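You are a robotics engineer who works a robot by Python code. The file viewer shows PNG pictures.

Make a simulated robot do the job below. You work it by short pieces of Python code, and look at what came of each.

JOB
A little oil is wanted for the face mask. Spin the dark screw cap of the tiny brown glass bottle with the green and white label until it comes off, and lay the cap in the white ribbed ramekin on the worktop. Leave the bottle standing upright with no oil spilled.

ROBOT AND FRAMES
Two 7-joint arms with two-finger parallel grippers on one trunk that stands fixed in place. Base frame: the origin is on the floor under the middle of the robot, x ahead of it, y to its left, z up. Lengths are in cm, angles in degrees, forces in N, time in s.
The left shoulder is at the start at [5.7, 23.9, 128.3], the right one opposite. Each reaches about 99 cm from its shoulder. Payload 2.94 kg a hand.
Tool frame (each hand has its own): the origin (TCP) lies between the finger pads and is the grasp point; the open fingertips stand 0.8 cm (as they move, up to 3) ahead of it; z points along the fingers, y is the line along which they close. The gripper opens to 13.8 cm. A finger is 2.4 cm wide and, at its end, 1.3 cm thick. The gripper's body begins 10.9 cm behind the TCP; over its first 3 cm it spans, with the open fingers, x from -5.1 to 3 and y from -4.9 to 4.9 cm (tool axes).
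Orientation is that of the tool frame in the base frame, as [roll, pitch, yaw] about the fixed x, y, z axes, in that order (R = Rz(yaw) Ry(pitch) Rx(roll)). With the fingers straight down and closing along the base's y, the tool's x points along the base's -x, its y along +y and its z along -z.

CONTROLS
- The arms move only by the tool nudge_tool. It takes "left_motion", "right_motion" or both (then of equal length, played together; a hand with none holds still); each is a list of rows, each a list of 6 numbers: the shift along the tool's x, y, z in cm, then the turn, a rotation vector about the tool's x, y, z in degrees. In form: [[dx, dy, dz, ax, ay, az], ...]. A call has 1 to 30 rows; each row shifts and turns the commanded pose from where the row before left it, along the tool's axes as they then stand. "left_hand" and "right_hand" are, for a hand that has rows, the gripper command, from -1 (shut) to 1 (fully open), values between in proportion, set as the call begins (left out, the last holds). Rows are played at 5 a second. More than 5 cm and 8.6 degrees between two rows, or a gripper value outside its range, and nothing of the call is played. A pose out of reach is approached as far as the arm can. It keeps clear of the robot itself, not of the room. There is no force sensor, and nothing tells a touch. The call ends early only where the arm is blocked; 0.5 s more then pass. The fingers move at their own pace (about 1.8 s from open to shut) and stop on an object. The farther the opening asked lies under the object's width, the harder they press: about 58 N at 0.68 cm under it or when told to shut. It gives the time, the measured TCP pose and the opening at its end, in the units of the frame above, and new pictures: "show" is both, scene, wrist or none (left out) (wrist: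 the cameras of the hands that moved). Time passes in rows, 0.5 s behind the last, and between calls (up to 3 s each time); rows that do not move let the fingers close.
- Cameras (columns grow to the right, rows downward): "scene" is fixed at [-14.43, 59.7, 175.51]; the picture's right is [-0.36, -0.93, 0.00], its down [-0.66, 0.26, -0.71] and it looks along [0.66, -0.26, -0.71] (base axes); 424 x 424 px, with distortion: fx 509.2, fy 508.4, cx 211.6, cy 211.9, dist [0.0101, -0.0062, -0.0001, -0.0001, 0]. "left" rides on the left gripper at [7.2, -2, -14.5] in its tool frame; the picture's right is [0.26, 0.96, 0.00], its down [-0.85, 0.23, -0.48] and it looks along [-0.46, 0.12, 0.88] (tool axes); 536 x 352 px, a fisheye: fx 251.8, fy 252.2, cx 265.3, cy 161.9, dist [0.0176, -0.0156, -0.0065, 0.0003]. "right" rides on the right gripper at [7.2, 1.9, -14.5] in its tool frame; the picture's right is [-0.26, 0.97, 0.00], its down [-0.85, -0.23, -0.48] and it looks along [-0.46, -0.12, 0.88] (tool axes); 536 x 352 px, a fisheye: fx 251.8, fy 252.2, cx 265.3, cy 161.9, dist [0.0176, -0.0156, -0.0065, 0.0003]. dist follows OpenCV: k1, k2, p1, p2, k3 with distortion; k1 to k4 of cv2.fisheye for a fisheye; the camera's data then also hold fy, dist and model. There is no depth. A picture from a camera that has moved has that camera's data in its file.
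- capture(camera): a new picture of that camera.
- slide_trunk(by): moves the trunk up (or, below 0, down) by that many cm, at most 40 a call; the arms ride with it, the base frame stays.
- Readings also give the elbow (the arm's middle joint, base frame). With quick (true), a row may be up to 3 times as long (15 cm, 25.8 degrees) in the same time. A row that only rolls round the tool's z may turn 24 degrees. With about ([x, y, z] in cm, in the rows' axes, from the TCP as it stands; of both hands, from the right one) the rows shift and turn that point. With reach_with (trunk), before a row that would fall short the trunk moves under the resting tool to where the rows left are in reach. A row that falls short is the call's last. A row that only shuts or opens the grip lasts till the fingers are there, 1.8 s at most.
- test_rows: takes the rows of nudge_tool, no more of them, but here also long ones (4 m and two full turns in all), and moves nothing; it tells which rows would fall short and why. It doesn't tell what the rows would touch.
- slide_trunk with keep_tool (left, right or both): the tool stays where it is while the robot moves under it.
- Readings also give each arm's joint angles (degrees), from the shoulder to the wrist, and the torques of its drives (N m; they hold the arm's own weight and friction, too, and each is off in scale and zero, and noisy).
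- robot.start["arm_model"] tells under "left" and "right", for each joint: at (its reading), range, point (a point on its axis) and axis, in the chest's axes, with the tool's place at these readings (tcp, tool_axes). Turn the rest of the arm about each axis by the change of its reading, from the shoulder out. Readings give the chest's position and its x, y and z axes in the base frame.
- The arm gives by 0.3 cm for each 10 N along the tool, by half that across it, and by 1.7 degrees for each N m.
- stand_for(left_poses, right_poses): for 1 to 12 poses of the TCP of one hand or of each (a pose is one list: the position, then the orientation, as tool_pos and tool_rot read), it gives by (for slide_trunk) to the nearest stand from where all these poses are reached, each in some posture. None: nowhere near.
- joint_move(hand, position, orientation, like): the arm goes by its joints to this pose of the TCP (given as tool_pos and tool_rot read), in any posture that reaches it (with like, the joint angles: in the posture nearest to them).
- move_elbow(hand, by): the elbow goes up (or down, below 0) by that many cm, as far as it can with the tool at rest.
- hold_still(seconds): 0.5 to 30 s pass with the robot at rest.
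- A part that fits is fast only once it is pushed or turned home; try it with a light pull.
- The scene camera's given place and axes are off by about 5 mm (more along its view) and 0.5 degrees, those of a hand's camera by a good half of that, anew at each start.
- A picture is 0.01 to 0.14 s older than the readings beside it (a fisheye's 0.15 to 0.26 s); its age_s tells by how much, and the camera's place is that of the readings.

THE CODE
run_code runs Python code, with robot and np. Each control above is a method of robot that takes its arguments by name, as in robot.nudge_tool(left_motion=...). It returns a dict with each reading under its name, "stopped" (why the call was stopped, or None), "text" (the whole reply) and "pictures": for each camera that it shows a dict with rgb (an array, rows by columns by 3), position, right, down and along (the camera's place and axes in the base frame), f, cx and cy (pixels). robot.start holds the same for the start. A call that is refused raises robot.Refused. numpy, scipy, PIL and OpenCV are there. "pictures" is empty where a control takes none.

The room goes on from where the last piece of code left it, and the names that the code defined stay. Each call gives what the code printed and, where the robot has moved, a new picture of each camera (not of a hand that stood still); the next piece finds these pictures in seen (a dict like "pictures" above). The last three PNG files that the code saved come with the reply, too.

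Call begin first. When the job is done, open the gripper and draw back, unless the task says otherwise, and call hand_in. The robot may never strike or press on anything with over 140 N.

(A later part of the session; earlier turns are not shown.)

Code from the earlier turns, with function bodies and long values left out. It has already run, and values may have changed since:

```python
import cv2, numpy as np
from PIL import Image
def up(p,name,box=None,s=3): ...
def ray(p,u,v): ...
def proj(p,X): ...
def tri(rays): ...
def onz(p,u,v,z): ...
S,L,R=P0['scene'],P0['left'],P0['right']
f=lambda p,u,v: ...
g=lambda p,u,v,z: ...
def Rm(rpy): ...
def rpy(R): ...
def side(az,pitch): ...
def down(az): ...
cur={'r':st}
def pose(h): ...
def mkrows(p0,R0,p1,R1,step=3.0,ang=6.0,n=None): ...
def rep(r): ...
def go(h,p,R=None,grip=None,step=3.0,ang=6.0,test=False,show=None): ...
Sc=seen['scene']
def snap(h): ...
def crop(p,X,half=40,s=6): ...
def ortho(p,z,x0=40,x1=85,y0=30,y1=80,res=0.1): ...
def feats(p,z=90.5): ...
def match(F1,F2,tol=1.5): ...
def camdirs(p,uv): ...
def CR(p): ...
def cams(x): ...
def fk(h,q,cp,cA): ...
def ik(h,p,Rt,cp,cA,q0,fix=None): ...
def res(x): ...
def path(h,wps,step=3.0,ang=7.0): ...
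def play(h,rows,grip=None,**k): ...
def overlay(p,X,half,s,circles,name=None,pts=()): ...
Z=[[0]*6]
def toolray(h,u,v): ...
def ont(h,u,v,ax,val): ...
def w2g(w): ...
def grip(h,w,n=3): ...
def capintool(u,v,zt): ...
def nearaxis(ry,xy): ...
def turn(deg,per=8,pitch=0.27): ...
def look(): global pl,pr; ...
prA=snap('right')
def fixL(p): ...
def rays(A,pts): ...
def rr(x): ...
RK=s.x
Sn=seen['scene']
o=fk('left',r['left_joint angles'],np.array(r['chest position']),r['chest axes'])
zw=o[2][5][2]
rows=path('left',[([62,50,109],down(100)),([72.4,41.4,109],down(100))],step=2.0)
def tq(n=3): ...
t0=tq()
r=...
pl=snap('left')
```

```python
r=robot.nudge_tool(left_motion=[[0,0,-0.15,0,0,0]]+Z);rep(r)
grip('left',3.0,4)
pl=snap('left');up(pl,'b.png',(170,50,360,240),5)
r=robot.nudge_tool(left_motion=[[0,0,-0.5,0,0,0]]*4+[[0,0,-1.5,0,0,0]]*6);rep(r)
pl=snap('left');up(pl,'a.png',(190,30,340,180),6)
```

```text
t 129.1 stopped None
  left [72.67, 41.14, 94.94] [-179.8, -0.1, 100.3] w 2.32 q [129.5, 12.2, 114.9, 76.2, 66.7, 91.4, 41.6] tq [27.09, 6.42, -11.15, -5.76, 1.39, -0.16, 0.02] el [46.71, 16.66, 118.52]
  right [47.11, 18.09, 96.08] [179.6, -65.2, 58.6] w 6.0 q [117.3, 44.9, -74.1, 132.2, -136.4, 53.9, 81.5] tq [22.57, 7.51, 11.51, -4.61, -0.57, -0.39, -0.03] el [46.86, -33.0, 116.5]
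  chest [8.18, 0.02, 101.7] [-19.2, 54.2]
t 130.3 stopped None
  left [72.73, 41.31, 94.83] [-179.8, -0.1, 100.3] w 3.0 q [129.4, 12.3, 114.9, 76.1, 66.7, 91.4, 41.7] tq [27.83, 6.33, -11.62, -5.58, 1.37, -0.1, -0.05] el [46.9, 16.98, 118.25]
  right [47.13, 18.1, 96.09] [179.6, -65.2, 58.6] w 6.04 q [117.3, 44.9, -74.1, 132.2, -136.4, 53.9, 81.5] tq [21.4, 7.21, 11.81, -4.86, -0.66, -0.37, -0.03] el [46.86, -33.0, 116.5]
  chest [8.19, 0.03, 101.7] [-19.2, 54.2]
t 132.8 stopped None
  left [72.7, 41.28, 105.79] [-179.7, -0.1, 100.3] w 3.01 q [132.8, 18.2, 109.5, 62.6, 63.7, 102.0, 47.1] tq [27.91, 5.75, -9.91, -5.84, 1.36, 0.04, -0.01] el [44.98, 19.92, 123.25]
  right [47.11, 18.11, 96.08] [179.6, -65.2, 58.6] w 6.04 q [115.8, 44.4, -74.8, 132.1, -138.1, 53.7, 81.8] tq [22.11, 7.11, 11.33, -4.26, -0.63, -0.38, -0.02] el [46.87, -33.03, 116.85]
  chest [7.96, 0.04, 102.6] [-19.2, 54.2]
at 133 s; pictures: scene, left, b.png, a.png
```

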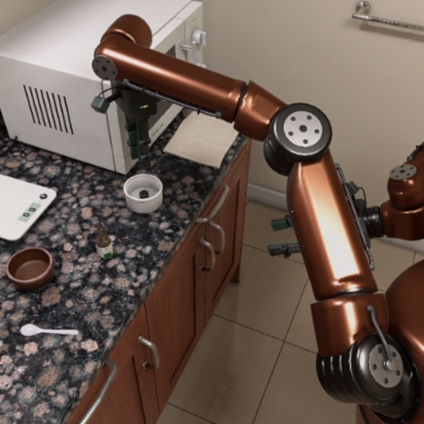

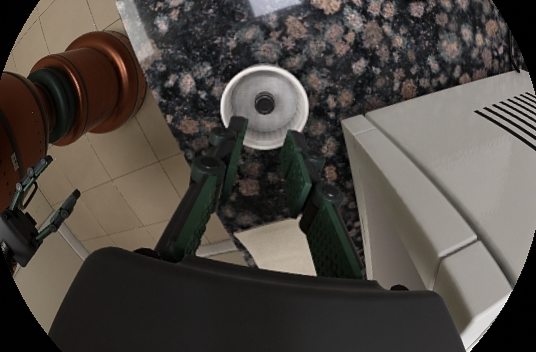

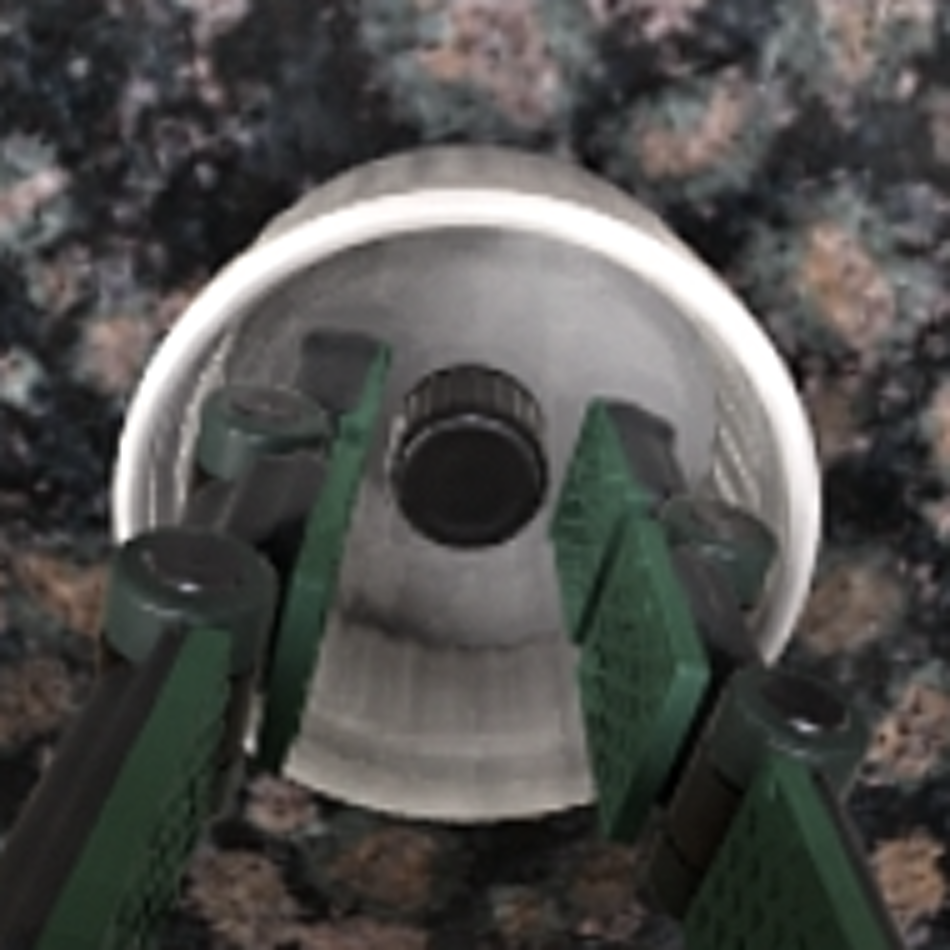

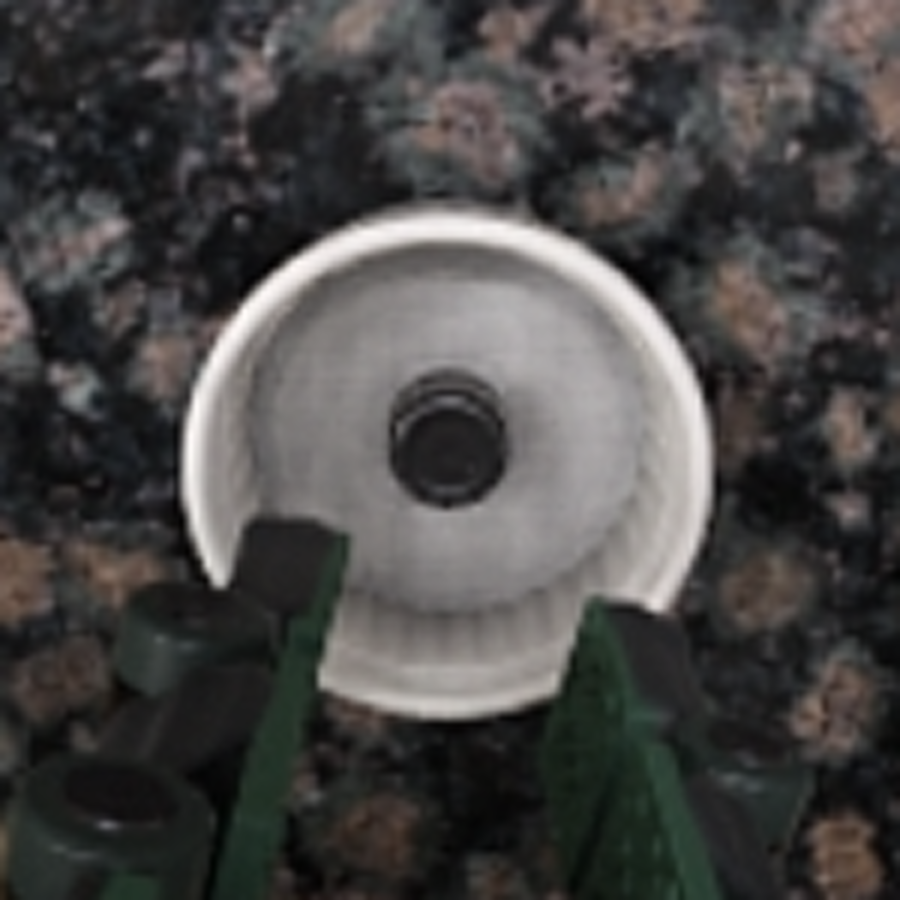

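```python
r=play('left',path('left',[([64,44,114],down(100)),([56,47,117],down(150))],step=2.5))
r=robot.nudge_tool(left_motion=Z*8,right_motion=Z*8,left_hand=1,right_hand=1);rep(r)
cur['r']=robot.hold_still(seconds=2)
pl=snap('left');up(pl,'a.png',(120,0,400,200),4.5)
Sn=robot.capture(camera='scene')['pictures']['scene']
a=cv2.resize(np.ascontiguousarray(Sc['rgb'][160:280,60:180]),None,fx=6,fy=6,interpolation=cv2.INTER_CUBIC)
b=cv2.resize(np.ascontiguousarray(Sn['rgb'][160:280,60:180]),None,fx=6,fy=6,interpolation=cv2.INTER_CUBIC)
Image.fromarray(np.hstack([a,b])).save('b.png')
```

```text
t 136.0 stopped None
  left [56.01, 46.95, 116.91] [179.8, 0.4, 149.6] w 3.01 q [146.7, 17.3, 97.2, 82.8, 49.5, 106.0, 74.0] tq [20.32, 2.57, -10.48, -8.5, 1.23, -0.02, 0.01] el [38.91, 17.38, 130.92]
  right [47.14, 18.09, 96.06] [179.7, -65.2, 58.4] w 6.0 q [115.7, 44.4, -74.9, 132.1, -138.1, 53.7, 81.8] tq [22.39, 7.69, 11.17, -4.41, -0.7, -0.49, -0.01] el [46.87, -33.03, 116.85]
  chest [7.97, 0.03, 102.63] [-19.7, 53.7]
t 139.2 stopped None
  left [55.98, 46.96, 116.93] [179.8, 0.3, 149.7] w 13.76 q [146.6, 17.4, 97.1, 82.7, 49.5, 106.2, 74.0] tq [20.79, 2.08, -10.02, -7.92, 1.32, -0.09, -0.03] el [38.88, 17.66, 130.89]
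  right [47.12, 18.1, 96.06] [179.7, -65.2, 58.3] w 13.76 q [115.6, 44.4, -74.8, 132.1, -138.0, 53.7, 81.7] tq [22.33, 7.06, 11.98, -4.41, -0.71, -0.4, 0.02] el [46.92, -33.05, 116.67]
  chest [7.95, 0.03, 102.64] [-19.7, 53.7]
at 141 s; pictures: scene, right, left, a.png, b.png
```

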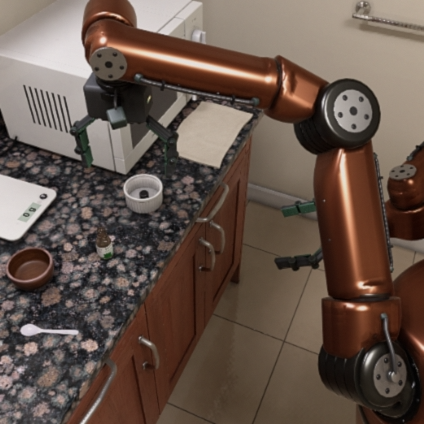

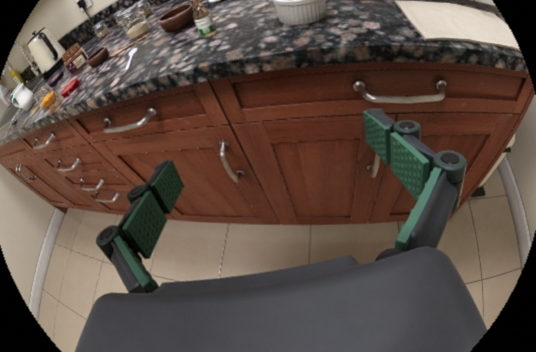

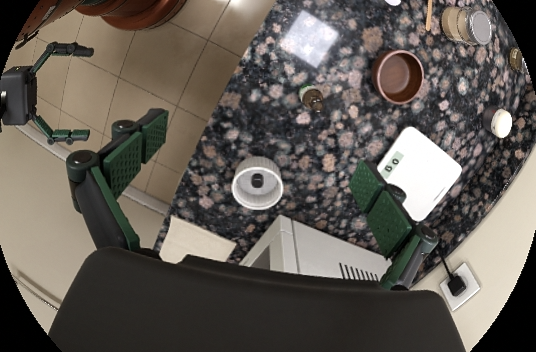

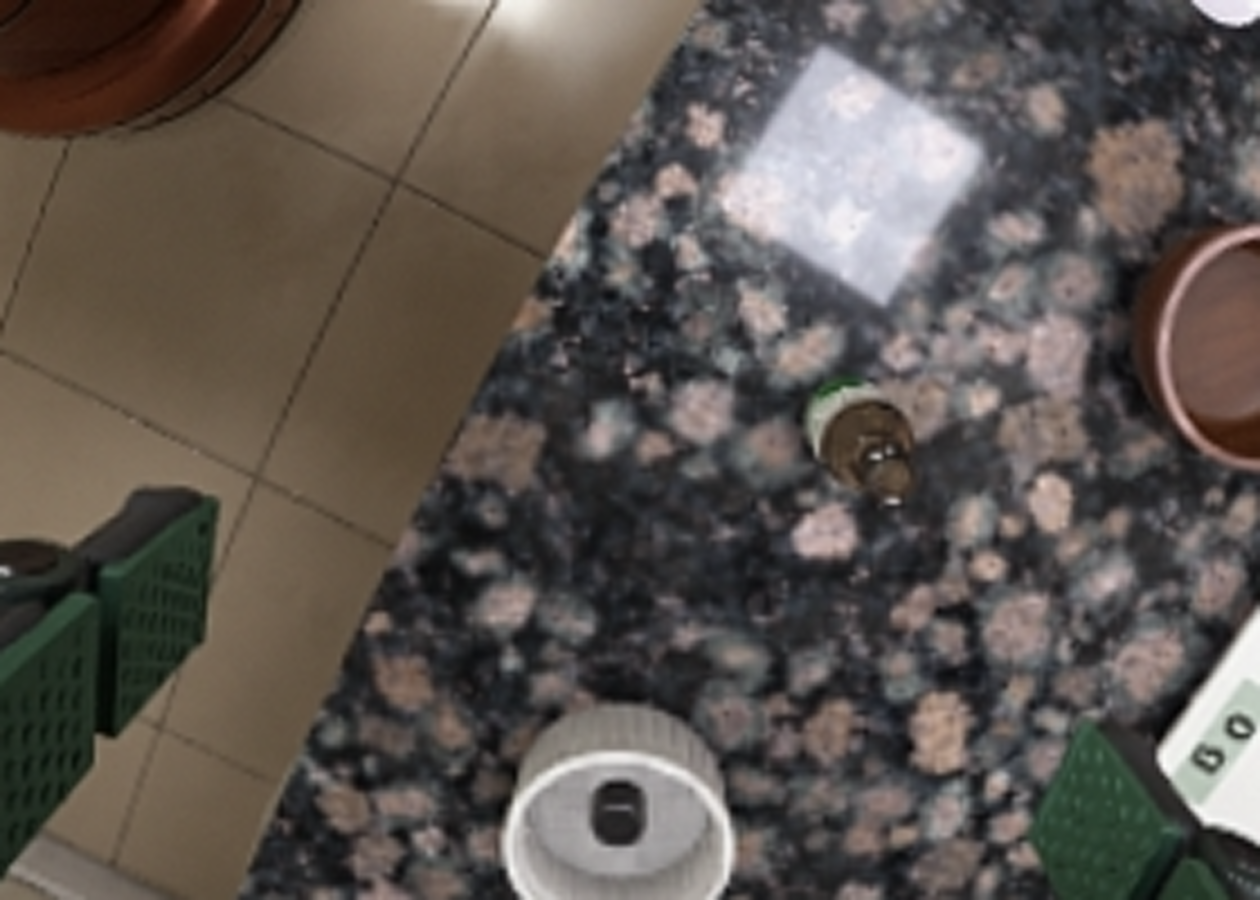

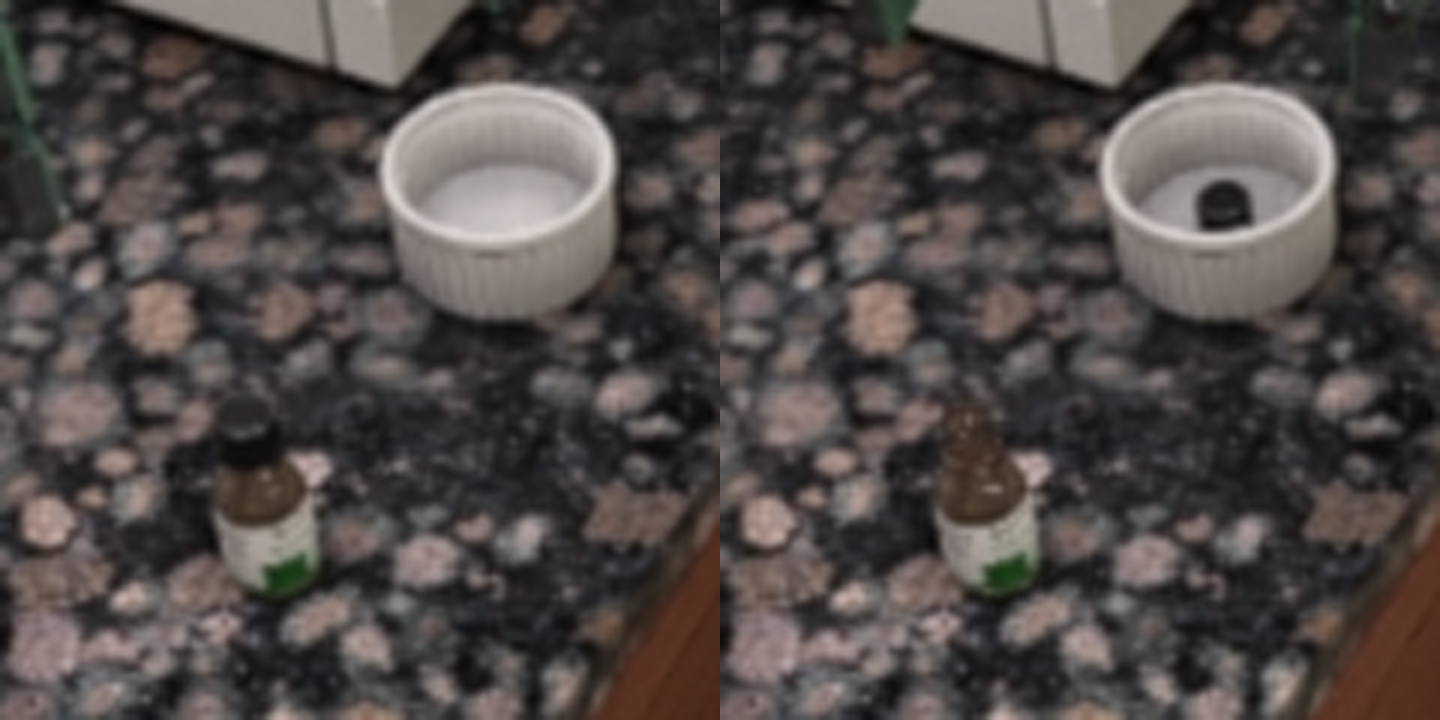

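Request:
hand_in()

```text
Handed in.
```

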